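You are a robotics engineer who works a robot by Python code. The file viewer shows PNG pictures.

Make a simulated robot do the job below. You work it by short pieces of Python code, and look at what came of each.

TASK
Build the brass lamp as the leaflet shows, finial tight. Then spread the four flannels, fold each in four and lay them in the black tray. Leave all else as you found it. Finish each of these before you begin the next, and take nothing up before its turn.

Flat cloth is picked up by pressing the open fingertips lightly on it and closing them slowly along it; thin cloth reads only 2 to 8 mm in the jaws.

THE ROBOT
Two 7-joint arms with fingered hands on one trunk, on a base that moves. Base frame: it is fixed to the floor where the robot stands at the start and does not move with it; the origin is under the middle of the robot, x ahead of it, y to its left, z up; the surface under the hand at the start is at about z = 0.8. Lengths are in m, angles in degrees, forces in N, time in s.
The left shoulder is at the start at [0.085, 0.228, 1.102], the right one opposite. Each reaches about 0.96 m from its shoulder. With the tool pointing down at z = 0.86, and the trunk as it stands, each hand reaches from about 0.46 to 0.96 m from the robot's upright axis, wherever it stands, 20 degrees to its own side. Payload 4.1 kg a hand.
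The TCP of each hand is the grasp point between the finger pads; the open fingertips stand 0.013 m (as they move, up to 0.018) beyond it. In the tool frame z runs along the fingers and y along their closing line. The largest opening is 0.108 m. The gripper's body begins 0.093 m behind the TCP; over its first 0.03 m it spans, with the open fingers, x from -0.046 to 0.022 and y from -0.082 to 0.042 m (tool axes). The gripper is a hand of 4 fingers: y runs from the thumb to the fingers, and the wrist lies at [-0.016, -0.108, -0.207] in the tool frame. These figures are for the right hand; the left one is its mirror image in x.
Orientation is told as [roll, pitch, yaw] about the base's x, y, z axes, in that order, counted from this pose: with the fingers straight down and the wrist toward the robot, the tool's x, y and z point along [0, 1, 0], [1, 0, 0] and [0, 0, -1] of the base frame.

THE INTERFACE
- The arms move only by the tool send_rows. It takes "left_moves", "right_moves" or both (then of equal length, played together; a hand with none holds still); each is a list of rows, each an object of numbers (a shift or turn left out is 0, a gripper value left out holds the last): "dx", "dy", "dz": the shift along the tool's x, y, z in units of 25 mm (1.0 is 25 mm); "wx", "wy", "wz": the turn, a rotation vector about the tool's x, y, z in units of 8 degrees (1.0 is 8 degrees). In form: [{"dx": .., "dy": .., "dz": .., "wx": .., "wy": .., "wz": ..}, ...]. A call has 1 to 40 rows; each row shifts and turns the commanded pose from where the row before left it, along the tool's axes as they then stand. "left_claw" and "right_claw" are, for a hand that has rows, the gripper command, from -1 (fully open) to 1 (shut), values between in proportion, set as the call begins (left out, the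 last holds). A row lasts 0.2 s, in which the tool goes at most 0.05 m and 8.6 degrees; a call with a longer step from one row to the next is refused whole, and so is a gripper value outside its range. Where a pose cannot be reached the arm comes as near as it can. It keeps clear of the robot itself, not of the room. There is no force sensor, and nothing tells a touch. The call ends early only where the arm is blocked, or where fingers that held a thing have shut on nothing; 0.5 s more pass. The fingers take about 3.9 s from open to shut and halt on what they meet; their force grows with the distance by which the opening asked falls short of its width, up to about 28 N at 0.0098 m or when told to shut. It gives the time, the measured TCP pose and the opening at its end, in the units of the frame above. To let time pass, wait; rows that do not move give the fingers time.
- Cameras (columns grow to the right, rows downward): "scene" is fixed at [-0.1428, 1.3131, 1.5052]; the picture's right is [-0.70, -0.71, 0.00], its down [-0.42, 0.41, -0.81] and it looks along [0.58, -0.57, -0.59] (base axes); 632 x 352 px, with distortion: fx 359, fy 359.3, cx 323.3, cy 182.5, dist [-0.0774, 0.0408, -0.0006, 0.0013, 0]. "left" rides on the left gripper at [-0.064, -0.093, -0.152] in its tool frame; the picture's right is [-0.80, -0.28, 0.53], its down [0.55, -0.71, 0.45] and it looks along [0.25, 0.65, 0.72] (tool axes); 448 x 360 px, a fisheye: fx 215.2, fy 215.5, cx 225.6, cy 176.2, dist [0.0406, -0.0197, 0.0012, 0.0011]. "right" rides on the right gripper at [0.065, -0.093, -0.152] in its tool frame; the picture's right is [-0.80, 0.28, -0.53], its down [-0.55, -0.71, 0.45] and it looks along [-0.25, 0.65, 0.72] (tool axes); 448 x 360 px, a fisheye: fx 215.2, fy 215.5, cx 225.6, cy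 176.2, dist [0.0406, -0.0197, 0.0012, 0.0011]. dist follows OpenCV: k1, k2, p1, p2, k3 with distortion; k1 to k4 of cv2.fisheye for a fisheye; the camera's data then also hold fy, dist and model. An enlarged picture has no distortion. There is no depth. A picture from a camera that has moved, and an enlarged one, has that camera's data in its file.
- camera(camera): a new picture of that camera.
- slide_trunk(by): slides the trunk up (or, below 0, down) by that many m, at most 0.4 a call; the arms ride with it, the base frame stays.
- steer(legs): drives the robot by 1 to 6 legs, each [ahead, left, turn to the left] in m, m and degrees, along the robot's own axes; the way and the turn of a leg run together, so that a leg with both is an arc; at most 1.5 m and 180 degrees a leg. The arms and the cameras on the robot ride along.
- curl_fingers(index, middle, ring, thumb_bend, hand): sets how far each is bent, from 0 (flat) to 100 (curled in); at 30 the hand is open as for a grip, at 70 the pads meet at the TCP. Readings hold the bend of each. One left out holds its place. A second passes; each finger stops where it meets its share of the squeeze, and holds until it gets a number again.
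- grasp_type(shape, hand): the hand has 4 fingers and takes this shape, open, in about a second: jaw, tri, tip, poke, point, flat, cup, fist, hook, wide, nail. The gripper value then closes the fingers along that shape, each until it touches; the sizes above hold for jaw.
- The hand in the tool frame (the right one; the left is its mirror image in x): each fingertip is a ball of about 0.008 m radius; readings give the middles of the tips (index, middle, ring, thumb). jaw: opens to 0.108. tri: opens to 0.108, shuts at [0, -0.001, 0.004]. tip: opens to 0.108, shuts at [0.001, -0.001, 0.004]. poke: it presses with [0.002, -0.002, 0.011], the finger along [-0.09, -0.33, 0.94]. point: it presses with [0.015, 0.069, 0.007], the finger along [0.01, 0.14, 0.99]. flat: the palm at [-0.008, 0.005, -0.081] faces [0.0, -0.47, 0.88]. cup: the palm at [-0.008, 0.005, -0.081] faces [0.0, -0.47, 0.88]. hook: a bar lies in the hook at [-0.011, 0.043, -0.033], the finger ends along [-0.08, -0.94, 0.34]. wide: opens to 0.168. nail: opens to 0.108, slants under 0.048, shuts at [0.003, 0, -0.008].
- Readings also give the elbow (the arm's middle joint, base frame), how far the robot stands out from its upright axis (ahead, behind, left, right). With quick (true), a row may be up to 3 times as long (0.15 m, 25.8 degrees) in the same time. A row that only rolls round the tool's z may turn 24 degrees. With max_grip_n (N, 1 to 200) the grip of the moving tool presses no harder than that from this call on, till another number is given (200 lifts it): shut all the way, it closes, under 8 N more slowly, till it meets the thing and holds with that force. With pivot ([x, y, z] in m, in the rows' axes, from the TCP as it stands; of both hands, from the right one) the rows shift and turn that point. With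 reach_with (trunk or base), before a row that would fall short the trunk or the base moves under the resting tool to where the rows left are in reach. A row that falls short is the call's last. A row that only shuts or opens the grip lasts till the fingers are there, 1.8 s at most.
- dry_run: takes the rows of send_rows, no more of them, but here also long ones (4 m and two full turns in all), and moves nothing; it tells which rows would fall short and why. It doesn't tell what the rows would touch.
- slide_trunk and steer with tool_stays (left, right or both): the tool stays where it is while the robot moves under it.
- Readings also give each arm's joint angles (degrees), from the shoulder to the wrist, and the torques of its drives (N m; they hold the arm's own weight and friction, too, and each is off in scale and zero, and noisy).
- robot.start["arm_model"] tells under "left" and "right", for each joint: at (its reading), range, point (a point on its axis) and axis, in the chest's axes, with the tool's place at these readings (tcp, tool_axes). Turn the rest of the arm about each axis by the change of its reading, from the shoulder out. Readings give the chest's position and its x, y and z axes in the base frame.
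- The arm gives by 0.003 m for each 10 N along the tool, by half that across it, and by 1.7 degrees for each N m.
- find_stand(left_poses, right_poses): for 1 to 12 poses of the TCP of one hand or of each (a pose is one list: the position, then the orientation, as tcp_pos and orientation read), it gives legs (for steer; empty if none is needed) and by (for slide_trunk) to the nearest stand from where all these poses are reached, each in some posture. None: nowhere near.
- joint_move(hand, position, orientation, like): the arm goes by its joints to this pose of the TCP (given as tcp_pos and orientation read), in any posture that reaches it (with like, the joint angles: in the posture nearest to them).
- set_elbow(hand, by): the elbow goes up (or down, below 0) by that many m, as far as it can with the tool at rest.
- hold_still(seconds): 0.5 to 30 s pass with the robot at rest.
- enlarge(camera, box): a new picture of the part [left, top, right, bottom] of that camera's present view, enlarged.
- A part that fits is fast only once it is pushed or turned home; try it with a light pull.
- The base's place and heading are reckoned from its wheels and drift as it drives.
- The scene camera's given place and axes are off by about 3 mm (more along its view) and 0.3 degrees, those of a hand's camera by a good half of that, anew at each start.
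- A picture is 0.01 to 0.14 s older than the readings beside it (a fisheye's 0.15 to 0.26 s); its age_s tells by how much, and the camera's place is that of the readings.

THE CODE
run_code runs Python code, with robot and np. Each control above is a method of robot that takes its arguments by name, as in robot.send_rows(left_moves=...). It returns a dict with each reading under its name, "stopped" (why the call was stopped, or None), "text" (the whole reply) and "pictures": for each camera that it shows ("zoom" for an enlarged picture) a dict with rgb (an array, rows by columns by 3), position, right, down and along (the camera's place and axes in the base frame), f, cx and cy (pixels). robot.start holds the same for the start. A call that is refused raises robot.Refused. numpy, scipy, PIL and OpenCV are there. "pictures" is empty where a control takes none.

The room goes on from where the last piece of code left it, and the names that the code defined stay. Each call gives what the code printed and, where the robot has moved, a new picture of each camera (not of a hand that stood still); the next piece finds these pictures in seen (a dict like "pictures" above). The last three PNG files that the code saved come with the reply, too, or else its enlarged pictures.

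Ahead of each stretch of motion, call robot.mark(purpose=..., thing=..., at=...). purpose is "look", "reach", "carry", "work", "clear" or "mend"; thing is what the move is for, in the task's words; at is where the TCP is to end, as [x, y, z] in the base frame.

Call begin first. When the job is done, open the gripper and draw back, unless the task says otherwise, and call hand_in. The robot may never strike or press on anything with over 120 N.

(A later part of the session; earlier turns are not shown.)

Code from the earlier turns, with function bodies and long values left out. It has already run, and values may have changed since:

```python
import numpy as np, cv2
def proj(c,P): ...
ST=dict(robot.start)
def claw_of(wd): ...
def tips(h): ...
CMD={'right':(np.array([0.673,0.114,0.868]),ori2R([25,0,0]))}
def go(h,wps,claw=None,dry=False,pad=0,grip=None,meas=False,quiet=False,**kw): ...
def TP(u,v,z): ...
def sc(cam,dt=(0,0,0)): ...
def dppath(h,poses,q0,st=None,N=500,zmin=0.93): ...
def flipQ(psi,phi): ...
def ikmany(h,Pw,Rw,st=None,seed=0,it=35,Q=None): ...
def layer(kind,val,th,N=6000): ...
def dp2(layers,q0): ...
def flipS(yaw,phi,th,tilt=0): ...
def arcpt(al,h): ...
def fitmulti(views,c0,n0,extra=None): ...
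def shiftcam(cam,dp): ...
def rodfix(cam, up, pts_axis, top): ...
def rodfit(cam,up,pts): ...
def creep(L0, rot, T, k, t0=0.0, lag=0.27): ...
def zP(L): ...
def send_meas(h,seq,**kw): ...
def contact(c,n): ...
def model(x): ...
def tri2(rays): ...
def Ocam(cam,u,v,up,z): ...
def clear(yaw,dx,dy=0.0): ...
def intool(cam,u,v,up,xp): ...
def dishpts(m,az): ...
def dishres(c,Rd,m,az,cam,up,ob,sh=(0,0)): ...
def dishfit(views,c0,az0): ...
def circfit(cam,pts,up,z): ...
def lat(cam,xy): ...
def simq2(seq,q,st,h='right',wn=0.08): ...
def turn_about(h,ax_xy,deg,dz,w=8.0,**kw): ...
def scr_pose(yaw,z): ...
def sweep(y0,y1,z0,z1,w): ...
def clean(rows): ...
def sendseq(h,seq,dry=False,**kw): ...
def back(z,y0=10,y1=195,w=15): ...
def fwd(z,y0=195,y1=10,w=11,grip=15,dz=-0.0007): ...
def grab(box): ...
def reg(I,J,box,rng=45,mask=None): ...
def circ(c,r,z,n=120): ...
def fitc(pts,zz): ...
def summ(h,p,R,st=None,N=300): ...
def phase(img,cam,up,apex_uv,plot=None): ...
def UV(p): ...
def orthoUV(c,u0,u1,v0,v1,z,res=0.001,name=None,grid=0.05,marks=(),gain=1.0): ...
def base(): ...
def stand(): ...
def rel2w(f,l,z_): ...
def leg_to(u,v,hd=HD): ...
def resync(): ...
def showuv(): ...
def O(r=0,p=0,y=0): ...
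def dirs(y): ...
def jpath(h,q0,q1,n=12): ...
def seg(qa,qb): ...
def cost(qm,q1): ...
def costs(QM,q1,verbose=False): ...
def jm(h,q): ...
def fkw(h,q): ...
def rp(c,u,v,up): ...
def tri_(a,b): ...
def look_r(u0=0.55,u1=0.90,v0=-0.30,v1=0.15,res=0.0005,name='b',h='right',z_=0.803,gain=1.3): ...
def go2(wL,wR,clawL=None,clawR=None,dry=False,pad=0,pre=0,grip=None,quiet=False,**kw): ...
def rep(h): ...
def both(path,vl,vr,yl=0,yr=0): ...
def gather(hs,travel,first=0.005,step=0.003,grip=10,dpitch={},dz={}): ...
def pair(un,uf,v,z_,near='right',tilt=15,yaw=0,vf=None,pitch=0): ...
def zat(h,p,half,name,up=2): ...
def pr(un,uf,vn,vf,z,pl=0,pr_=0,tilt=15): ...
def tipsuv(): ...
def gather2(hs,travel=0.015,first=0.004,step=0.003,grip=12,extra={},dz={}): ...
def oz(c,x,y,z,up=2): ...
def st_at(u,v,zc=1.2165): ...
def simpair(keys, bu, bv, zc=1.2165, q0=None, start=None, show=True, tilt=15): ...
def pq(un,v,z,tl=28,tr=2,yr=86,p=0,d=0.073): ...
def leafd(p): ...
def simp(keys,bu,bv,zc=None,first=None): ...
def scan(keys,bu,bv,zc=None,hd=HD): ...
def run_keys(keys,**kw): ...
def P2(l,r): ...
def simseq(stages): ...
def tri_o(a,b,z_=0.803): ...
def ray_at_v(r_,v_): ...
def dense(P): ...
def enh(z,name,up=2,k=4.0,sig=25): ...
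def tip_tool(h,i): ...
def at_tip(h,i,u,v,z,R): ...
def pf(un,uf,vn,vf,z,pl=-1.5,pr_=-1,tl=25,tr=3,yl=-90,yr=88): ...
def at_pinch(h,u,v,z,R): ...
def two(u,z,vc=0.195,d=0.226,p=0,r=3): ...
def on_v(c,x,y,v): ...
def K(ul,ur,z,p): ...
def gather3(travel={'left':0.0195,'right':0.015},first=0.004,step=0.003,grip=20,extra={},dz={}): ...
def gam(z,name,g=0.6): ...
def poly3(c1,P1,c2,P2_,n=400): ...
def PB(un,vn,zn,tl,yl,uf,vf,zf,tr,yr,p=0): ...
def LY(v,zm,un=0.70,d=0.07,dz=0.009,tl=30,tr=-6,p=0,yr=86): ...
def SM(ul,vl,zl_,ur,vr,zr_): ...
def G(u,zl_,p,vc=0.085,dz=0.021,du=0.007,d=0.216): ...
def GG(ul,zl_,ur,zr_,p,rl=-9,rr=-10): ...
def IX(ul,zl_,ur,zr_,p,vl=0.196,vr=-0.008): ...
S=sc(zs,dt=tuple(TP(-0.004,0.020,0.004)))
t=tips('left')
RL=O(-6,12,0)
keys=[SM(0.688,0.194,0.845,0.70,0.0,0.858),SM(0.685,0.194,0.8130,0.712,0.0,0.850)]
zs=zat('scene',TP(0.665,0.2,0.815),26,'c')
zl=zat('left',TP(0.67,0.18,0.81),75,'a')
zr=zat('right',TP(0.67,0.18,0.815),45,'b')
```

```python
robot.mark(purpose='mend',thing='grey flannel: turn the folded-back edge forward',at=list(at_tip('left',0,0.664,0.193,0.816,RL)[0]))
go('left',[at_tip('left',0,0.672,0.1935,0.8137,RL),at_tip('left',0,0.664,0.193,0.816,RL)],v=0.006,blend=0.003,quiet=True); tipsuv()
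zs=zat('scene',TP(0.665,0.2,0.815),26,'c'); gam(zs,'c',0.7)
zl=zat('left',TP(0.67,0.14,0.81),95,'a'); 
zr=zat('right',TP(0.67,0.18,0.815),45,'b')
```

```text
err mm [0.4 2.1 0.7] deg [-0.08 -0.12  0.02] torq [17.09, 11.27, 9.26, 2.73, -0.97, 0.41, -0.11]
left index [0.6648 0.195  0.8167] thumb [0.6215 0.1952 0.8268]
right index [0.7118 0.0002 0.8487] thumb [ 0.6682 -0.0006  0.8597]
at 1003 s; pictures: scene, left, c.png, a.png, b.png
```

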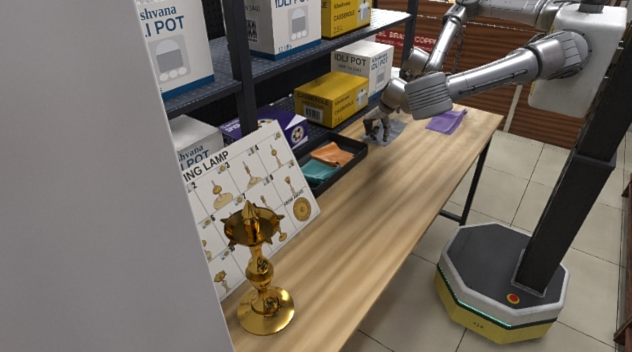

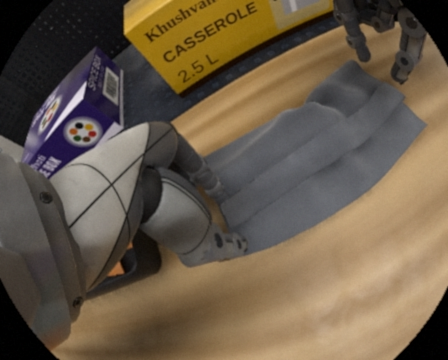

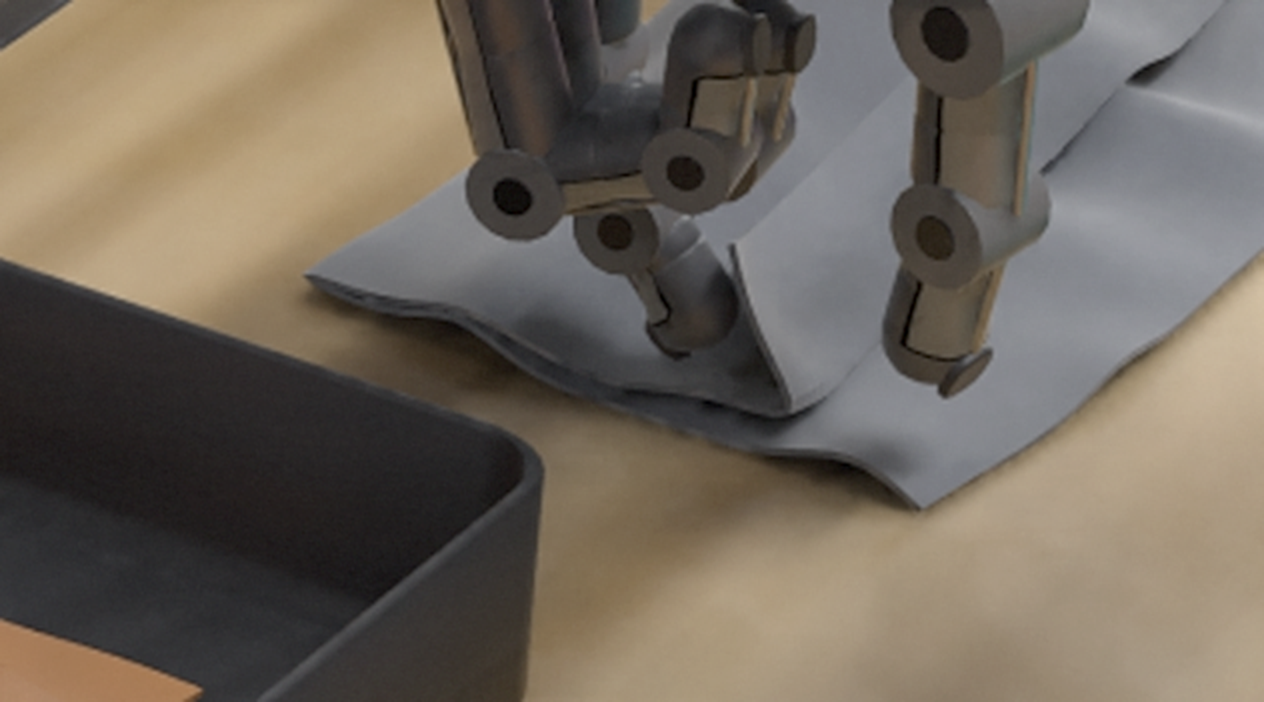

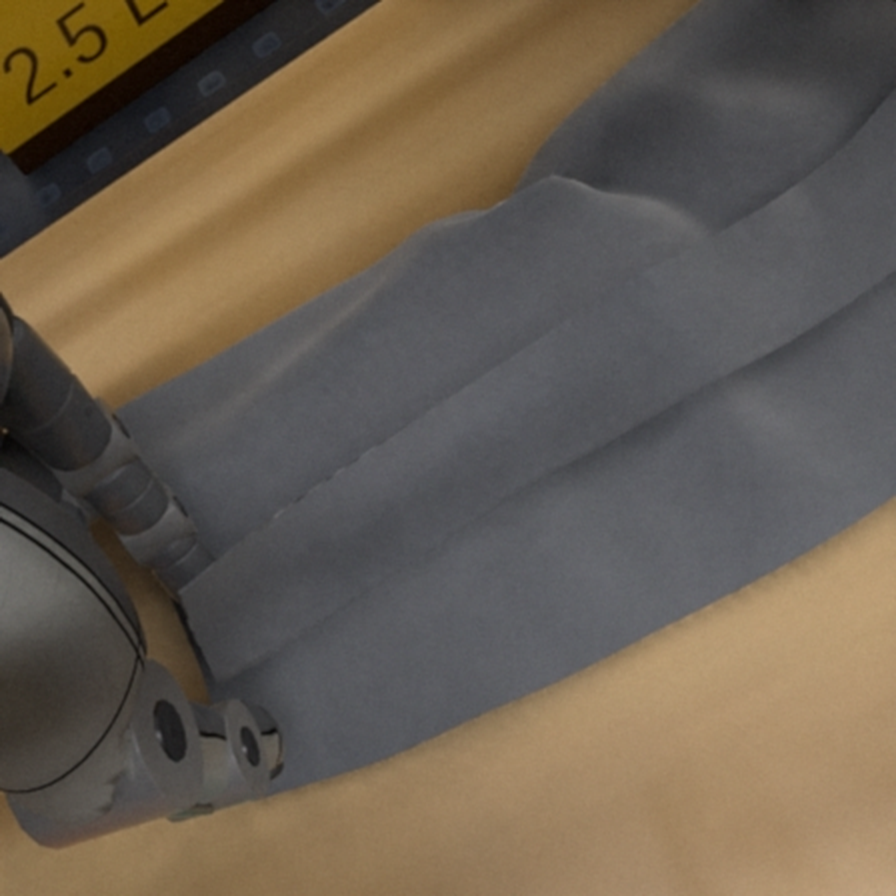

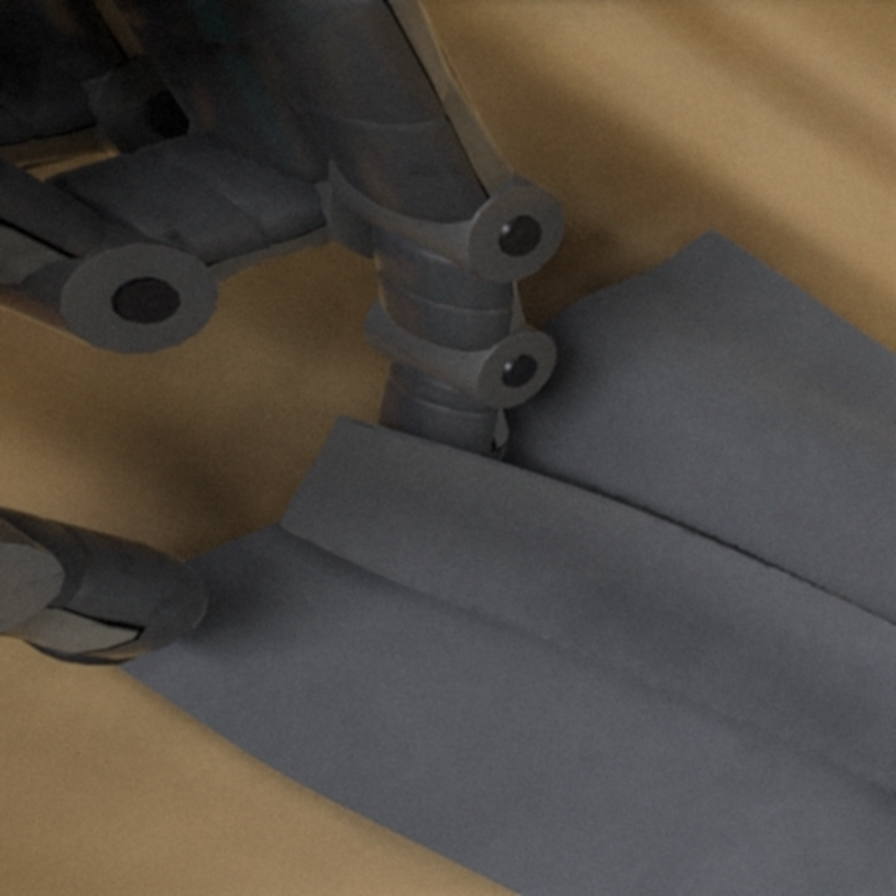

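```python
robot.mark(purpose='mend',thing='grey flannel: turn the folded-back edge forward',at=list(TP(0.64,0.194,0.865)))
p,R=CMD['left']
go('left',[(p+TP(0.002,0,0.002),R)],claw=1,grip=13,pad=5,quiet=True); tipsuv(); print(ST['left_width'])
p,R=CMD['left']
go('left',[(p+TP(-0.006,0.001,0.036),O(-6,4,0))],v=0.012,quiet=True); tipsuv(); print(ST['left_width'])
zs=zat('scene',TP(0.665,0.15,0.825),40,'c'); gam(zs,'c',0.7)
zl=zat('left',TP(0.67,0.09,0.81),105,'a'); 
zr=zat('right',TP(0.67,0.08,0.815),120,'b')
```

```text
err mm [0.3 2.4 0.4] deg [-0.1  -0.02 -0.08] torq [17.04, 11.11, 9.6, 2.98, -1.05, 0.43, -0.07]
left index [0.651  0.1925 0.821 ] thumb [0.6363 0.1947 0.8243]
right index [0.7119 0.0002 0.8486] thumb [ 0.6683 -0.0005  0.8596]
0.0
err mm [0.6 1.9 0.8] deg [-0.2  -0.04  0.01] torq [15.67, 12.02, 9.75, 3.07, -1.07, 0.41, -0.07]
left index [0.646  0.1942 0.8576] thumb [0.6309 0.1952 0.8593]
right index [0.712  0.0002 0.8486] thumb [ 0.6684 -0.0005  0.8596]
0.0
at 1006 s; pictures: scene, left, c.png, a.png, b.png
```

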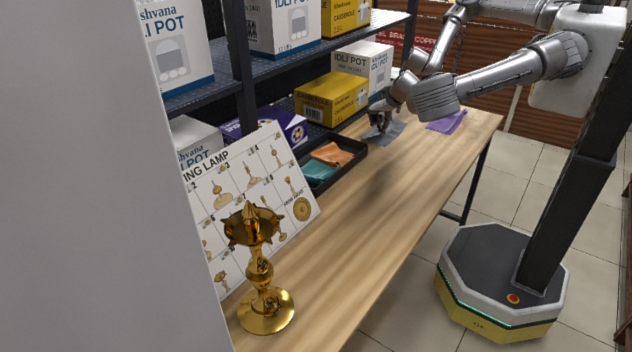

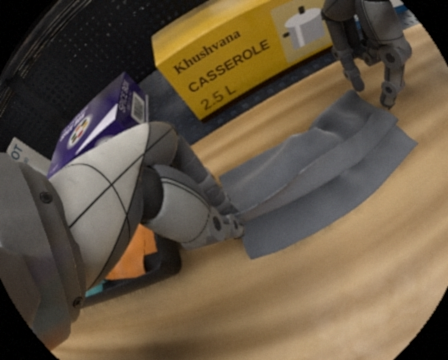

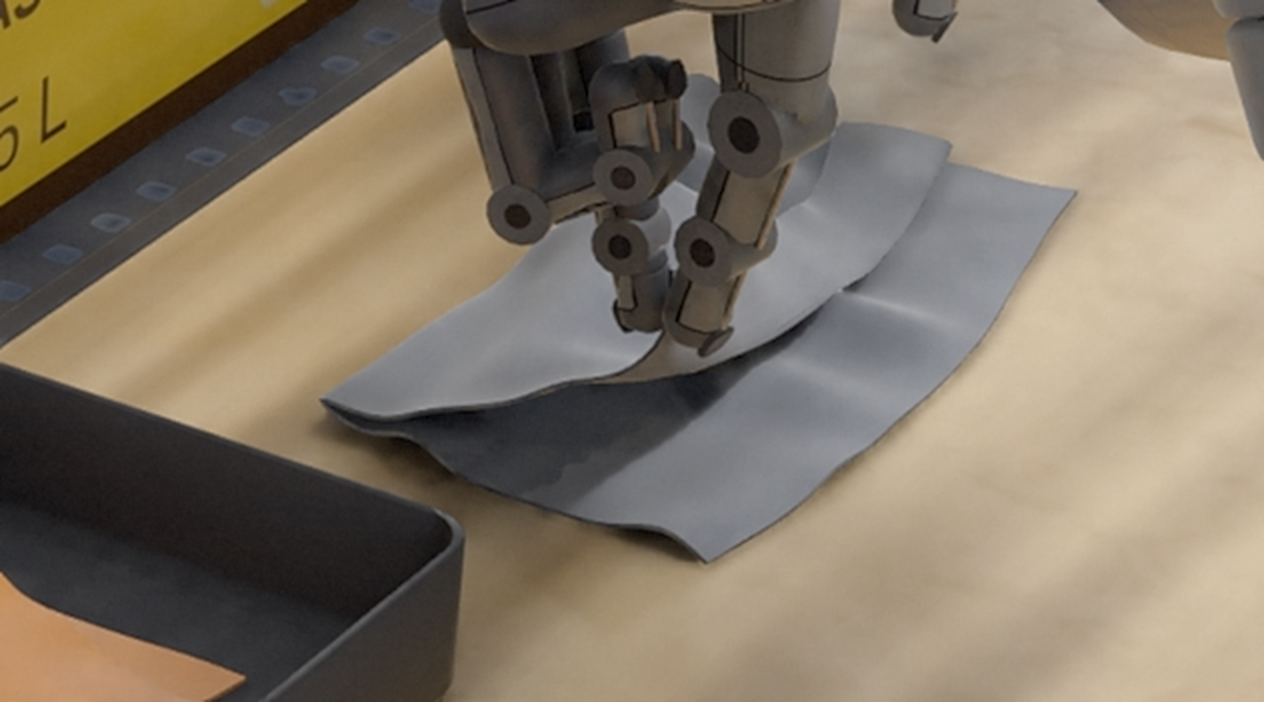

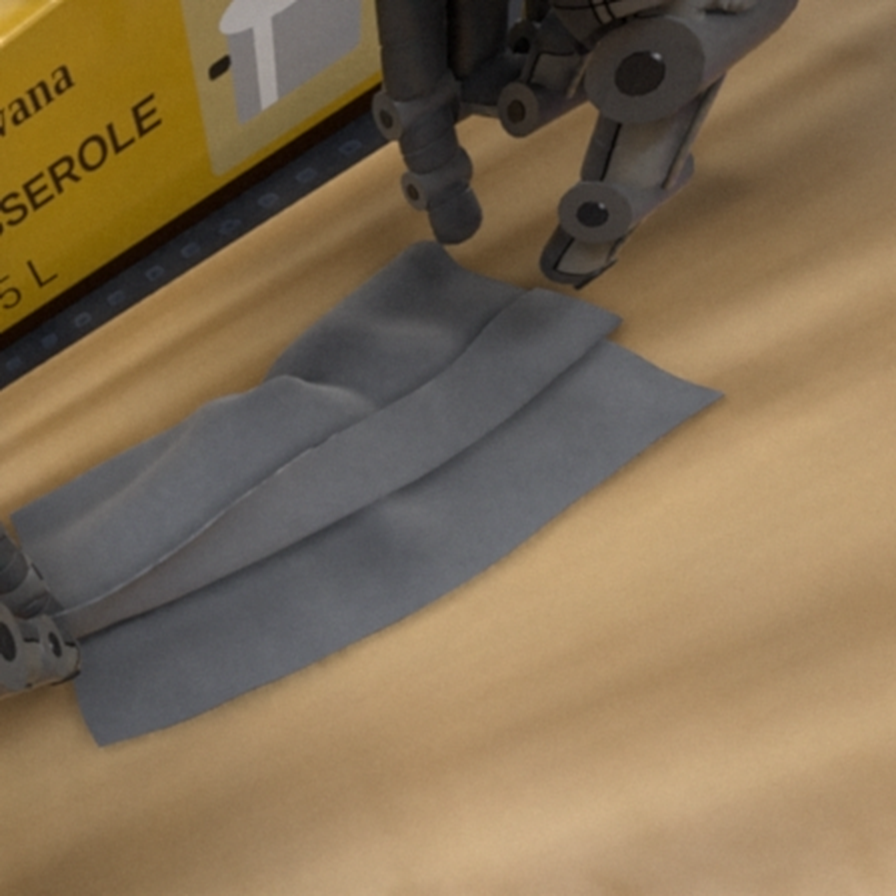

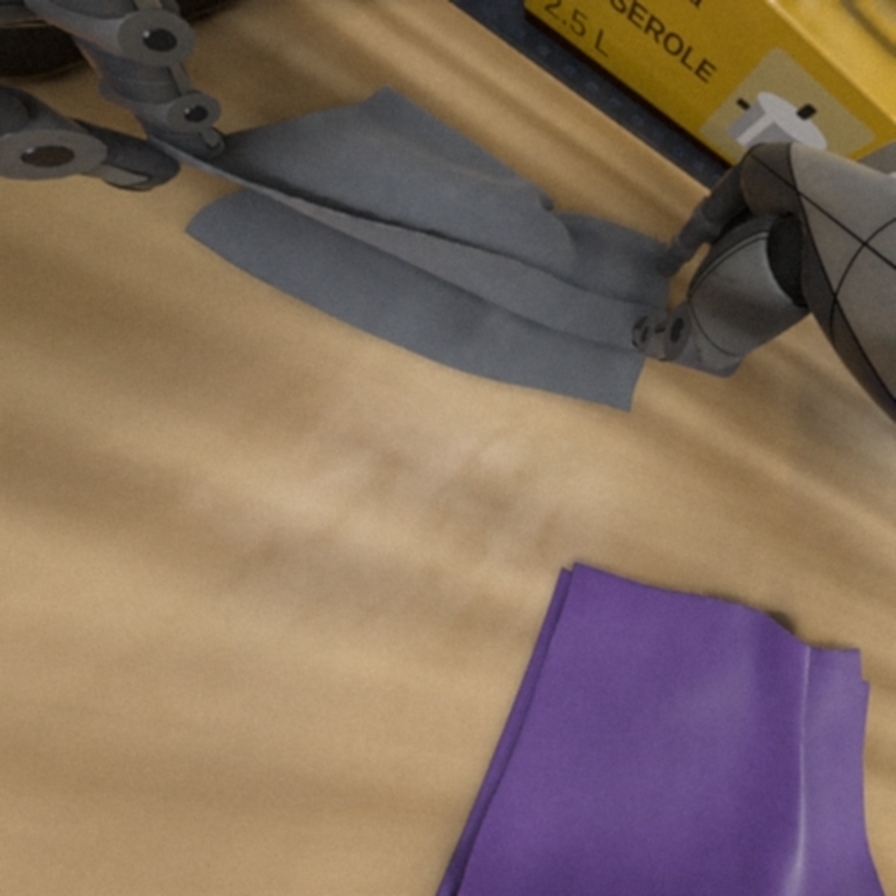

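```python
zl=zat('left',TP(0.68,0.07,0.815),75,'a'); enh(zl,'a',k=4)
zr=zat('right',TP(0.685,0.075,0.815),75,'b'); enh(zr,'b',k=4)
print(UV(zl['position']),UV(zr['position']))
```

```text
[0.5596 0.1489 1.0266] [0.6318 0.0601 1.0276]
at 1006 s; pictures: a.png, b.png
```

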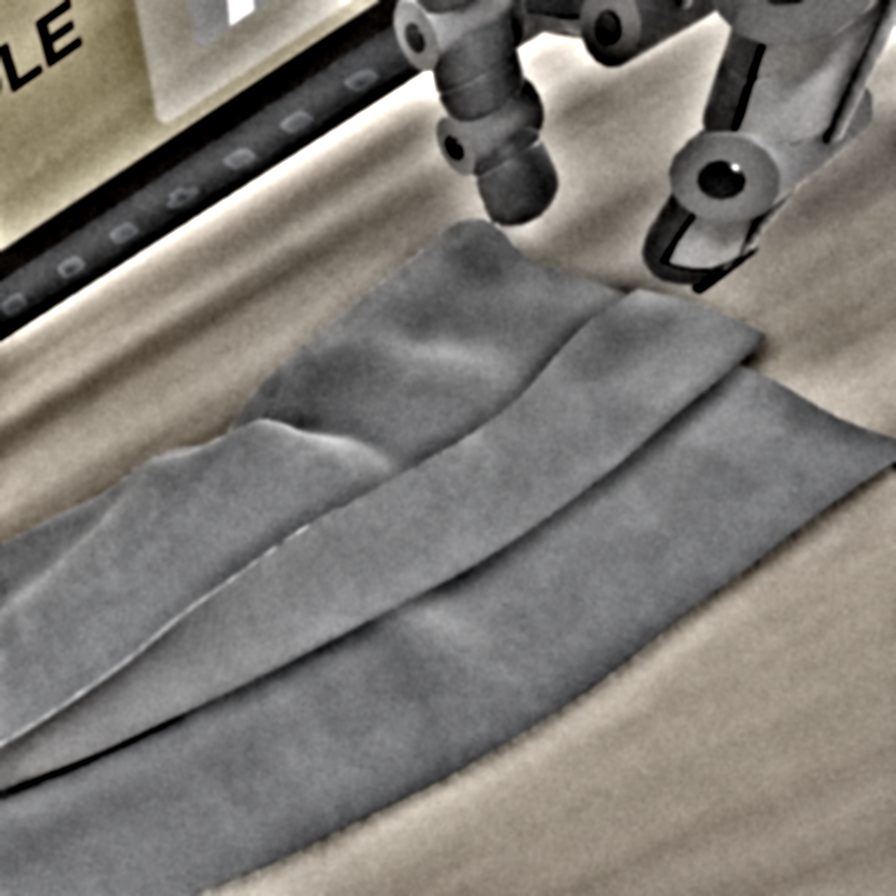

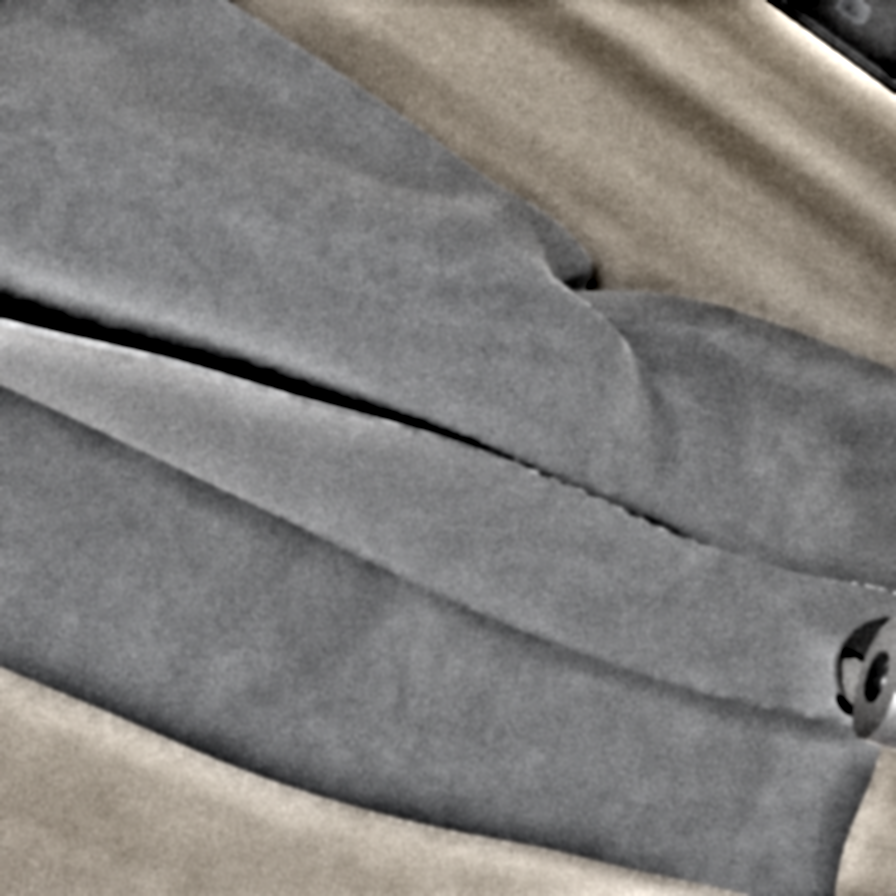

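```python
eL=[(0,745),(80,697),(150,645),(200,603),(305,530),(400,472),(470,437),(520,398),(570,338),(625,296)]
eR=[(0,318),(150,352),(300,393),(430,430),(540,472),(690,540),(790,570),(896,590)]
print('edge')
for o in poly3(zr,eR,zl,eL): print(o)
hL=[(0,792),(180,717),(300,655),(400,605),(470,567),(560,510),(640,445),(720,380),(762,342)]
hR=[(0,385),(150,455),(300,525),(400,577),(500,625),(600,665),(720,700),(830,720)]
print('hinge')
for o in poly3(zr,hR,zl,hL): print(o)
mL=[(205,893),(400,797),(560,700),(700,603),(800,535),(893,465)]
mR=[(0,662),(150,728),(300,790),(450,828),(600,860),(700,890)]
print('hem')
for o in poly3(zr,mR,zl,mL): print(o)
print('ridge top',tri_(rp(zl,262,420,2),rp(zr,555,280,2)))
```

```text
edge
[(array([0.652 , 0.146 , 0.8429]), np.float64(0.0), array([102., 681.]))]
[(array([0.6592, 0.1315, 0.8331]), np.float64(0.0), array([150., 645.]))]
[(array([0.6657, 0.1109, 0.8284]), np.float64(0.0), array([215., 593.]))]
[(array([0.6729, 0.091 , 0.8189]), np.float64(0.1), array([274., 552.]))]
[(array([0.6772, 0.0697, 0.814 ]), np.float64(0.1), array([340., 508.]))]
[(array([0.6819, 0.035 , 0.8058]), np.float64(0.1), array([452., 446.]))]
[(array([0.689 , 0.0097, 0.7981]), np.float64(0.0), array([520., 398.]))]
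[(array([ 0.6964, -0.0153,  0.8025]), np.float64(0.0), array([593., 321.]))]
hinge
[(array([0.6454, 0.1485, 0.8216]), np.float64(0.2), array([124., 740.]))]
[(array([0.6468, 0.1265, 0.8146]), np.float64(0.1), array([205., 704.]))]
[(array([0.648 , 0.1001, 0.8111]), np.float64(0.1), array([300., 655.]))]
[(array([0.6479, 0.0802, 0.8103]), np.float64(0.0), array([376., 617.]))]
[(array([0.6486, 0.0596, 0.8084]), np.float64(0.1), array([453., 576.]))]
[(array([0.6506, 0.0383, 0.8074]), np.float64(0.1), array([531., 528.]))]
[(array([0.6552, 0.0124, 0.8075]), np.float64(0.0), array([622., 460.]))]
[(array([ 0.6632, -0.0144,  0.7999]), np.float64(0.1), array([695., 401.]))]
hem
[(array([0.609 , 0.1245, 0.8053]), np.float64(0.1), array([305., 844.]))]
[(array([0.6092, 0.0994, 0.8056]), np.float64(0.1), array([407., 793.]))]
[(array([0.6105, 0.0727, 0.8107]), np.float64(0.1), array([520., 724.]))]
[(array([0.6143, 0.047 , 0.8083]), np.float64(0.0), array([621., 658.]))]
[(array([0.6194, 0.0183, 0.8032]), np.float64(0.0), array([725., 586.]))]
[(array([ 0.6221, -0.0025,  0.805 ]), np.float64(0.0), array([813., 525.]))]
ridge top (array([0.6972, 0.0826, 0.8462]), np.float64(5.5))
at 1006 s; pictures: none, as the robot has not moved
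```

```python
def RI(u,v,z,R,t=np.array([0,0.033,0.005])): return (TP(u,v,z)-R@t,R)
RP=O(8,15,45)
pl=CMD['left'][0]; print(UV(pl))
Lh=(pl,O(-12,4,-5)); Ll=(TP(0.626,0.197,0.832),O(-12,4,-5))
keys=[(Lh,RI(0.690,0.085,0.855,RP)),(Lh,RI(0.683,0.103,0.821,RP)),(Ll,RI(0.645,0.09,0.818,RP)),(Ll,RI(0.655,-0.04,0.816,RP))]
simseq([(0.0674,-0.0601,keys)])
run_keys(keys,dry=True,v=0.02)
```

```text
[0.6399 0.1947 0.8622]
base 0.0674 -0.0601
   left [0.64  0.195 0.862] e 0.000 m 19 q [ 48.  73. -76. 124.  34. -46.  82.] el [0.34 0.51 1.17] wr [0.55 0.26 1.07]
   left [0.64  0.195 0.862] e 0.000 m 20 q [ 47.  73. -76. 124.  34. -46.  81.] el [0.34 0.51 1.17] wr [0.55 0.26 1.07]
   left [0.626 0.197 0.832] e 0.000 m 21 q [ 41.  72. -74. 123.  29. -46.  82.] el [0.33 0.51 1.14] wr [0.54 0.26 1.04]
   left [0.626 0.197 0.832] e 0.000 m 21 q [ 41.  72. -73. 123.  30. -46.  81.] el [0.32 0.51 1.14] wr [0.54 0.26 1.04]
   right [0.669 0.063 0.868] e 0.000 m 40 q [ 81.  22. -90.  90.  71. -51.  50.] el [ 0.54 -0.31  1.18] wr [ 0.66 -0.01  1.09]
   right [0.662 0.081 0.834] e 0.000 m 41 q [ 77.  18. -89.  87.  67. -52.  49.] el [ 0.54 -0.3   1.15] wr [0.66 0.01 1.06]
   right [0.624 0.068 0.831] e 0.000 m 42 q [ 73.  21. -87.  96.  60. -57.  55.] el [ 0.53 -0.32  1.13] wr [ 0.62 -0.    1.06]
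   right [ 0.634 -0.062  0.829] e 0.000 m 37 q [ 66.  38. -83. 107.  60. -57.  46.] el [ 0.5  -0.44  1.12] wr [ 0.63 -0.13  1.05]
18 rows: every row is in reach
at 1006 s; pictures: scene
```

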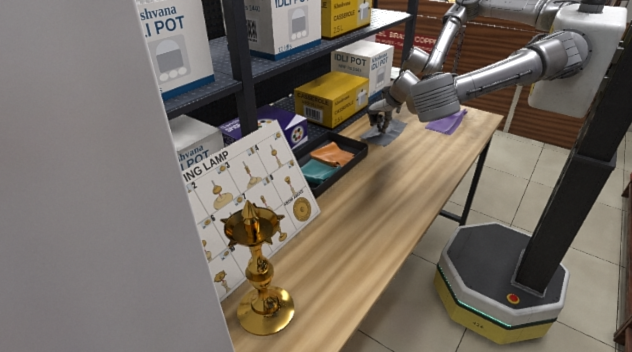

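```python
robot.mark(purpose='mend',thing='grey flannel: turn the folded-back edge forward',at=list(RI(0.683,0.104,0.822,RP)[0]))
run_keys([(Lh,RI(0.690,0.095,0.853,RP)),(Lh,RI(0.683,0.104,0.822,RP))],clawR=claw_of(0.05),v=0.02,blend=0.012,quiet=True); tipsuv(); print(tip_tool('right',0))
zs=zat('scene',TP(0.665,0.12,0.825),40,'c'); gam(zs,'c',0.7)
zl=zat('left',TP(0.67,0.10,0.82),75,'a'); gam(zl,'a',0.7)
zr=zat('right',TP(0.67,0.11,0.815),85,'b'); gam(zr,'b',0.7)
```

```text
left index [0.6458 0.1934 0.8578] thumb [0.6309 0.1957 0.8594]
right index [0.682  0.1041 0.8219] thumb [0.6397 0.0567 0.8386]
[0.0005 0.0322 0.0038]
at 1008 s; pictures: scene, right, left, c.png, a.png, b.png
```

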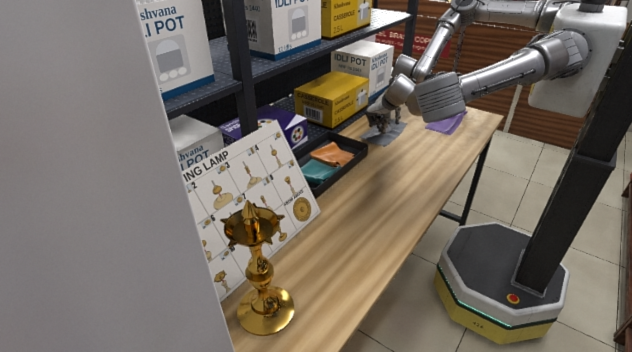

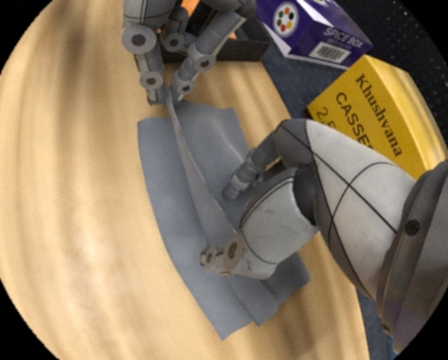

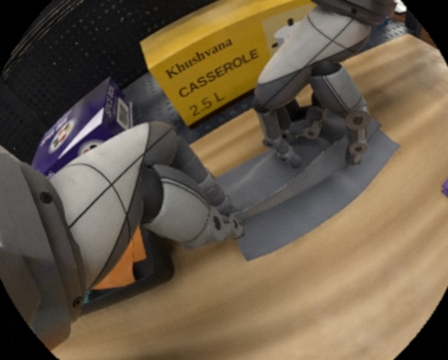

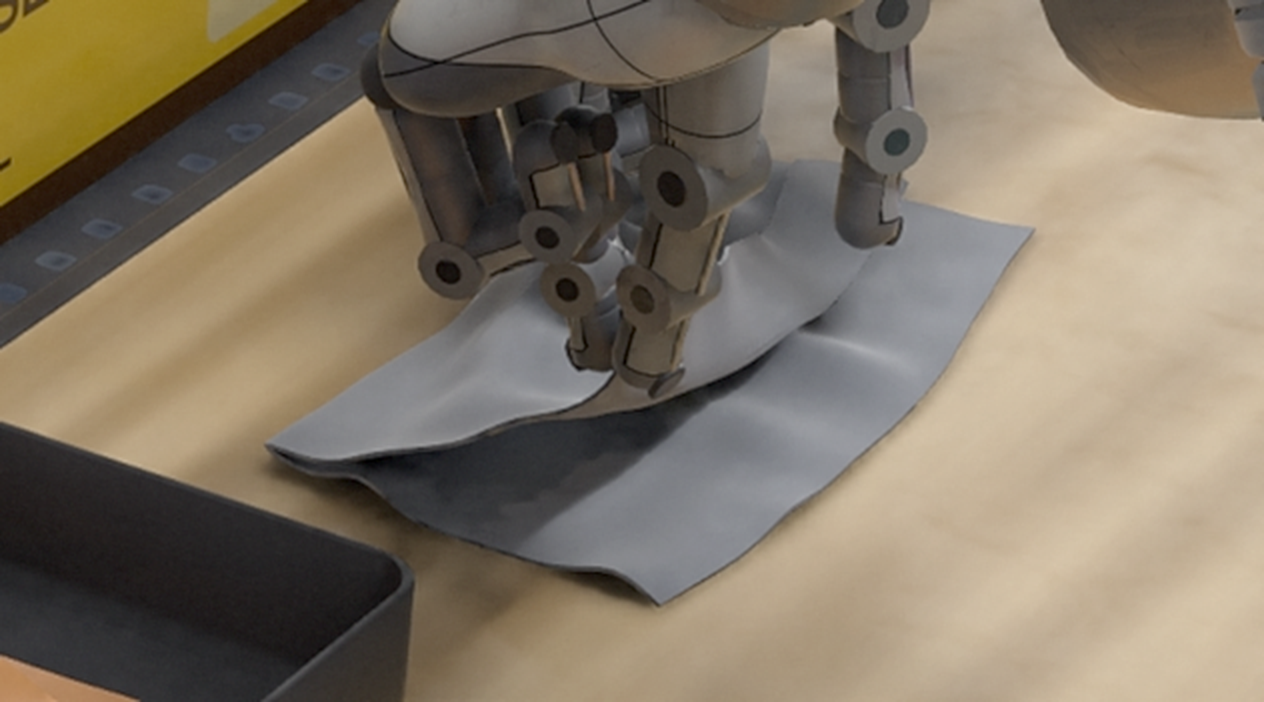

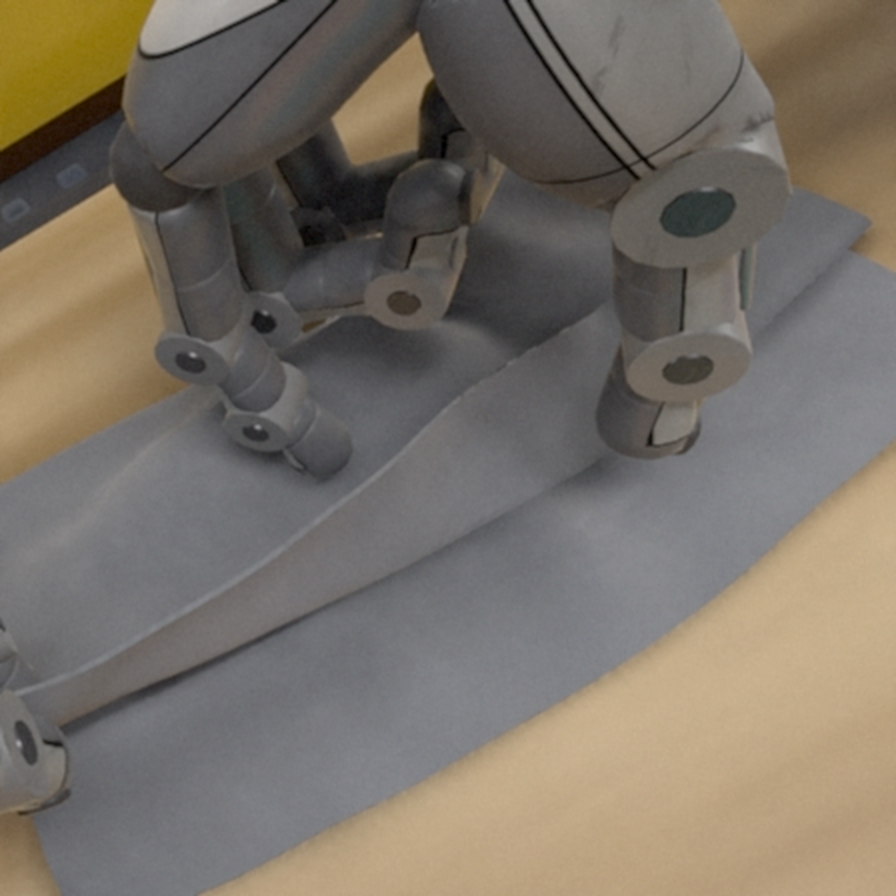

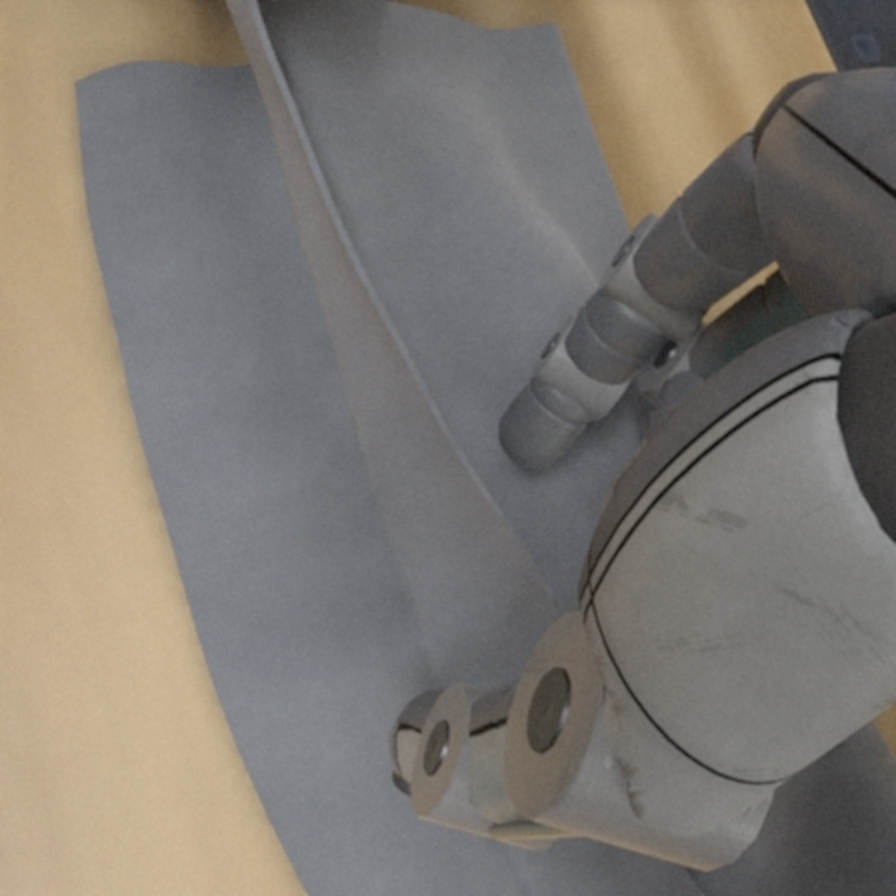

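```python
TI=tip_tool('right',0)
robot.mark(purpose='mend',thing='grey flannel: turn the folded-back edge forward',at=list(RI(0.648,0.06,0.818,RP,TI)[0]))
Lm=(TP(0.634,0.196,0.852),O(-12,4,-5)); Ll=(TP(0.627,0.197,0.840),O(-12,4,-5))
run_keys([(Lh,RI(0.668,0.104,0.8185,RP,TI)),(Lm,RI(0.652,0.096,0.8185,RP,TI)),(Ll,RI(0.648,0.06,0.818,RP,TI))],v=0.009,blend=0.005,quiet=True); tipsuv()
zs=zat('scene',TP(0.665,0.10,0.825),40,'c'); gam(zs,'c',0.7)
zl=zat('left',TP(0.67,0.07,0.82),85,'a'); gam(zl,'a',0.7)
zr=zat('right',TP(0.66,0.07,0.815),110,'b'); gam(zr,'b',0.7)
```

```text
left index [0.6329 0.1961 0.8357] thumb [0.618  0.1984 0.8373]
right index [0.647  0.0604 0.8163] thumb [0.6047 0.013  0.8328]
at 1011 s; pictures: scene, right, left, c.png, a.png, b.png
```

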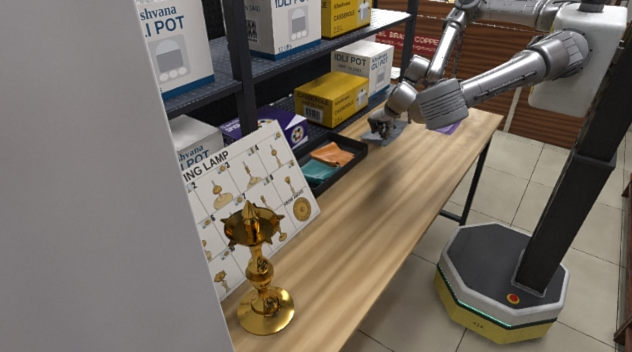

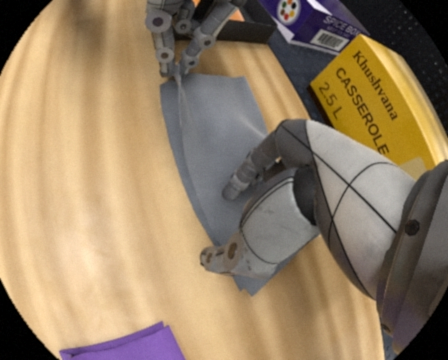

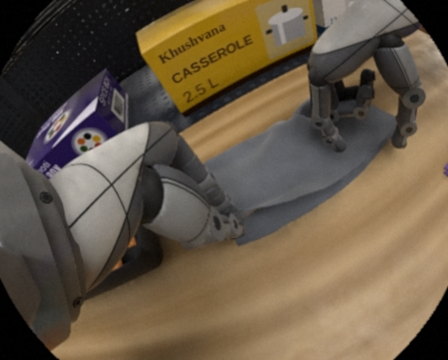

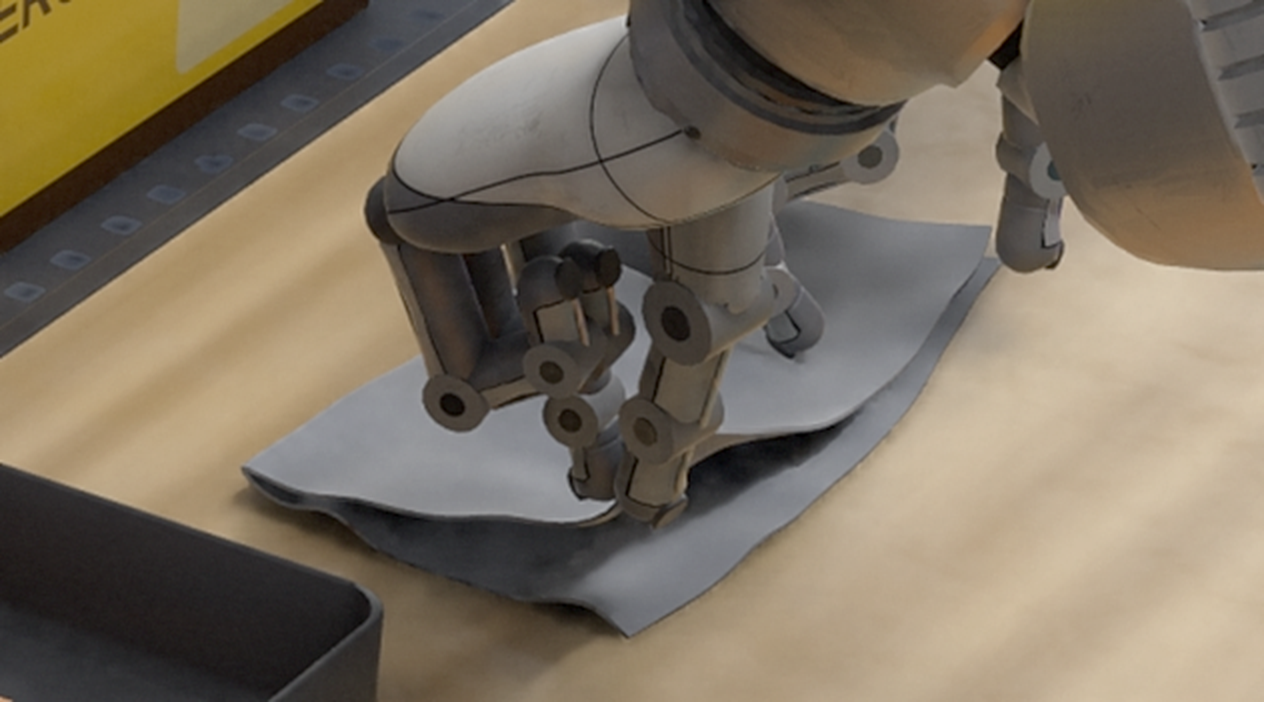

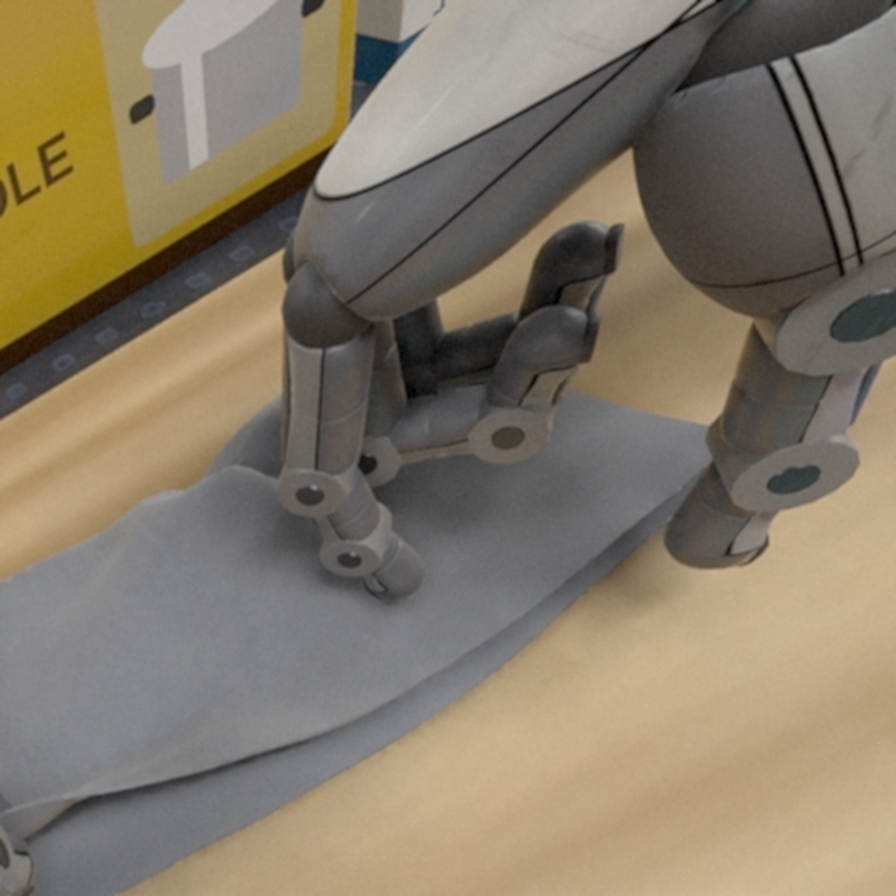

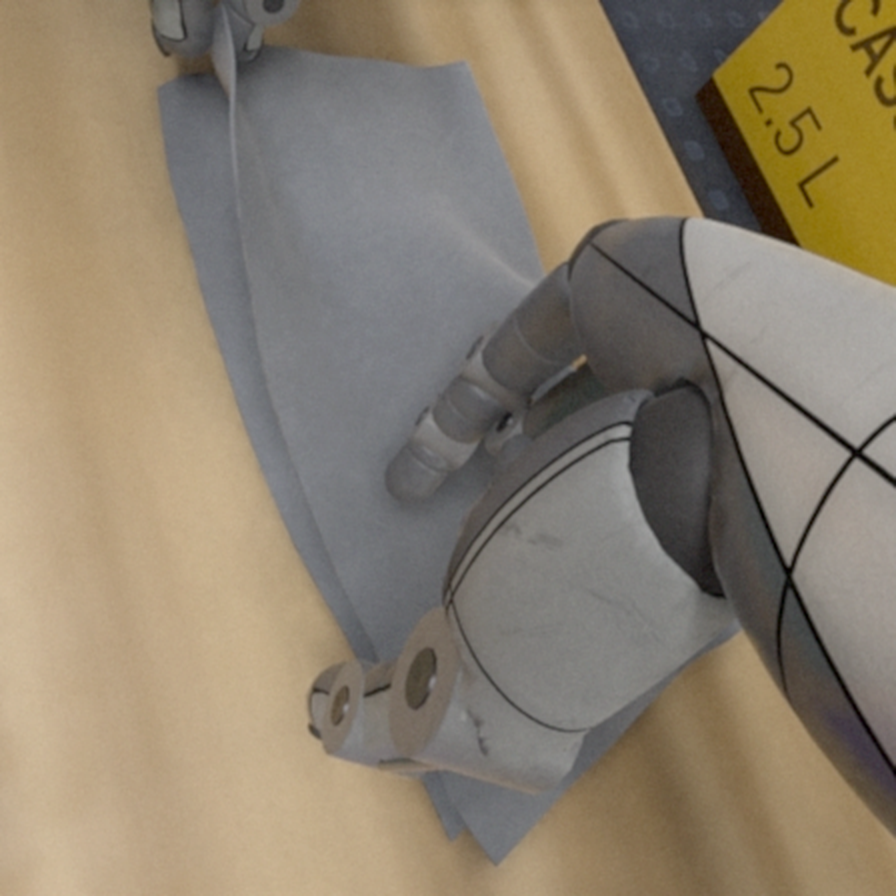

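```python
robot.mark(purpose='work',thing='grey flannel: lay the corner on the hem',at=list(TP(0.625,0.199,0.823)))
La=(TP(0.625,0.199,0.8235),O(-10,0,-3))
run_keys([(La,RI(0.655,0.045,0.85,RP,TI))],v=0.012,quiet=True)
robot.mark(purpose='clear',thing='grey flannel',at=list(TP(0.60,0.20,0.87)))
Rb=(TP(0.66,0.0,0.875),O(4,5,60))
run_keys([((TP(0.613,0.199,0.825),O(-10,0,-3)),(TP(0.635,0.015,0.868),O(7,12,49))),((TP(0.598,0.199,0.830),O(-10,0,-3)),(TP(0.645,0.01,0.872),O(6,9,54))),((TP(0.592,0.20,0.868),O(-4,0,-15)),Rb)],clawL=claw_of(0.036),clawR=claw_of(0.036),v=0.009,w=4,blend=0.008,quiet=True); tipsuv()
zs=zat('scene',TP(0.665,0.10,0.815),40,'c'); gam(zs,'c',0.7)
zl=zat('left',TP(0.68,0.09,0.81),105,'a'); gam(zl,'a',0.7)
zr=zat('right',TP(0.68,0.09,0.81),110,'b'); gam(zr,'b',0.7)
```

```text
left index [0.6177 0.1949 0.8641] thumb [0.5677 0.2114 0.8655]
right index [0.6711 0.0235 0.8657] thumb [ 0.6475 -0.0227  0.8722]
at 1015 s; pictures: scene, right, left, c.png, a.png, b.png
```

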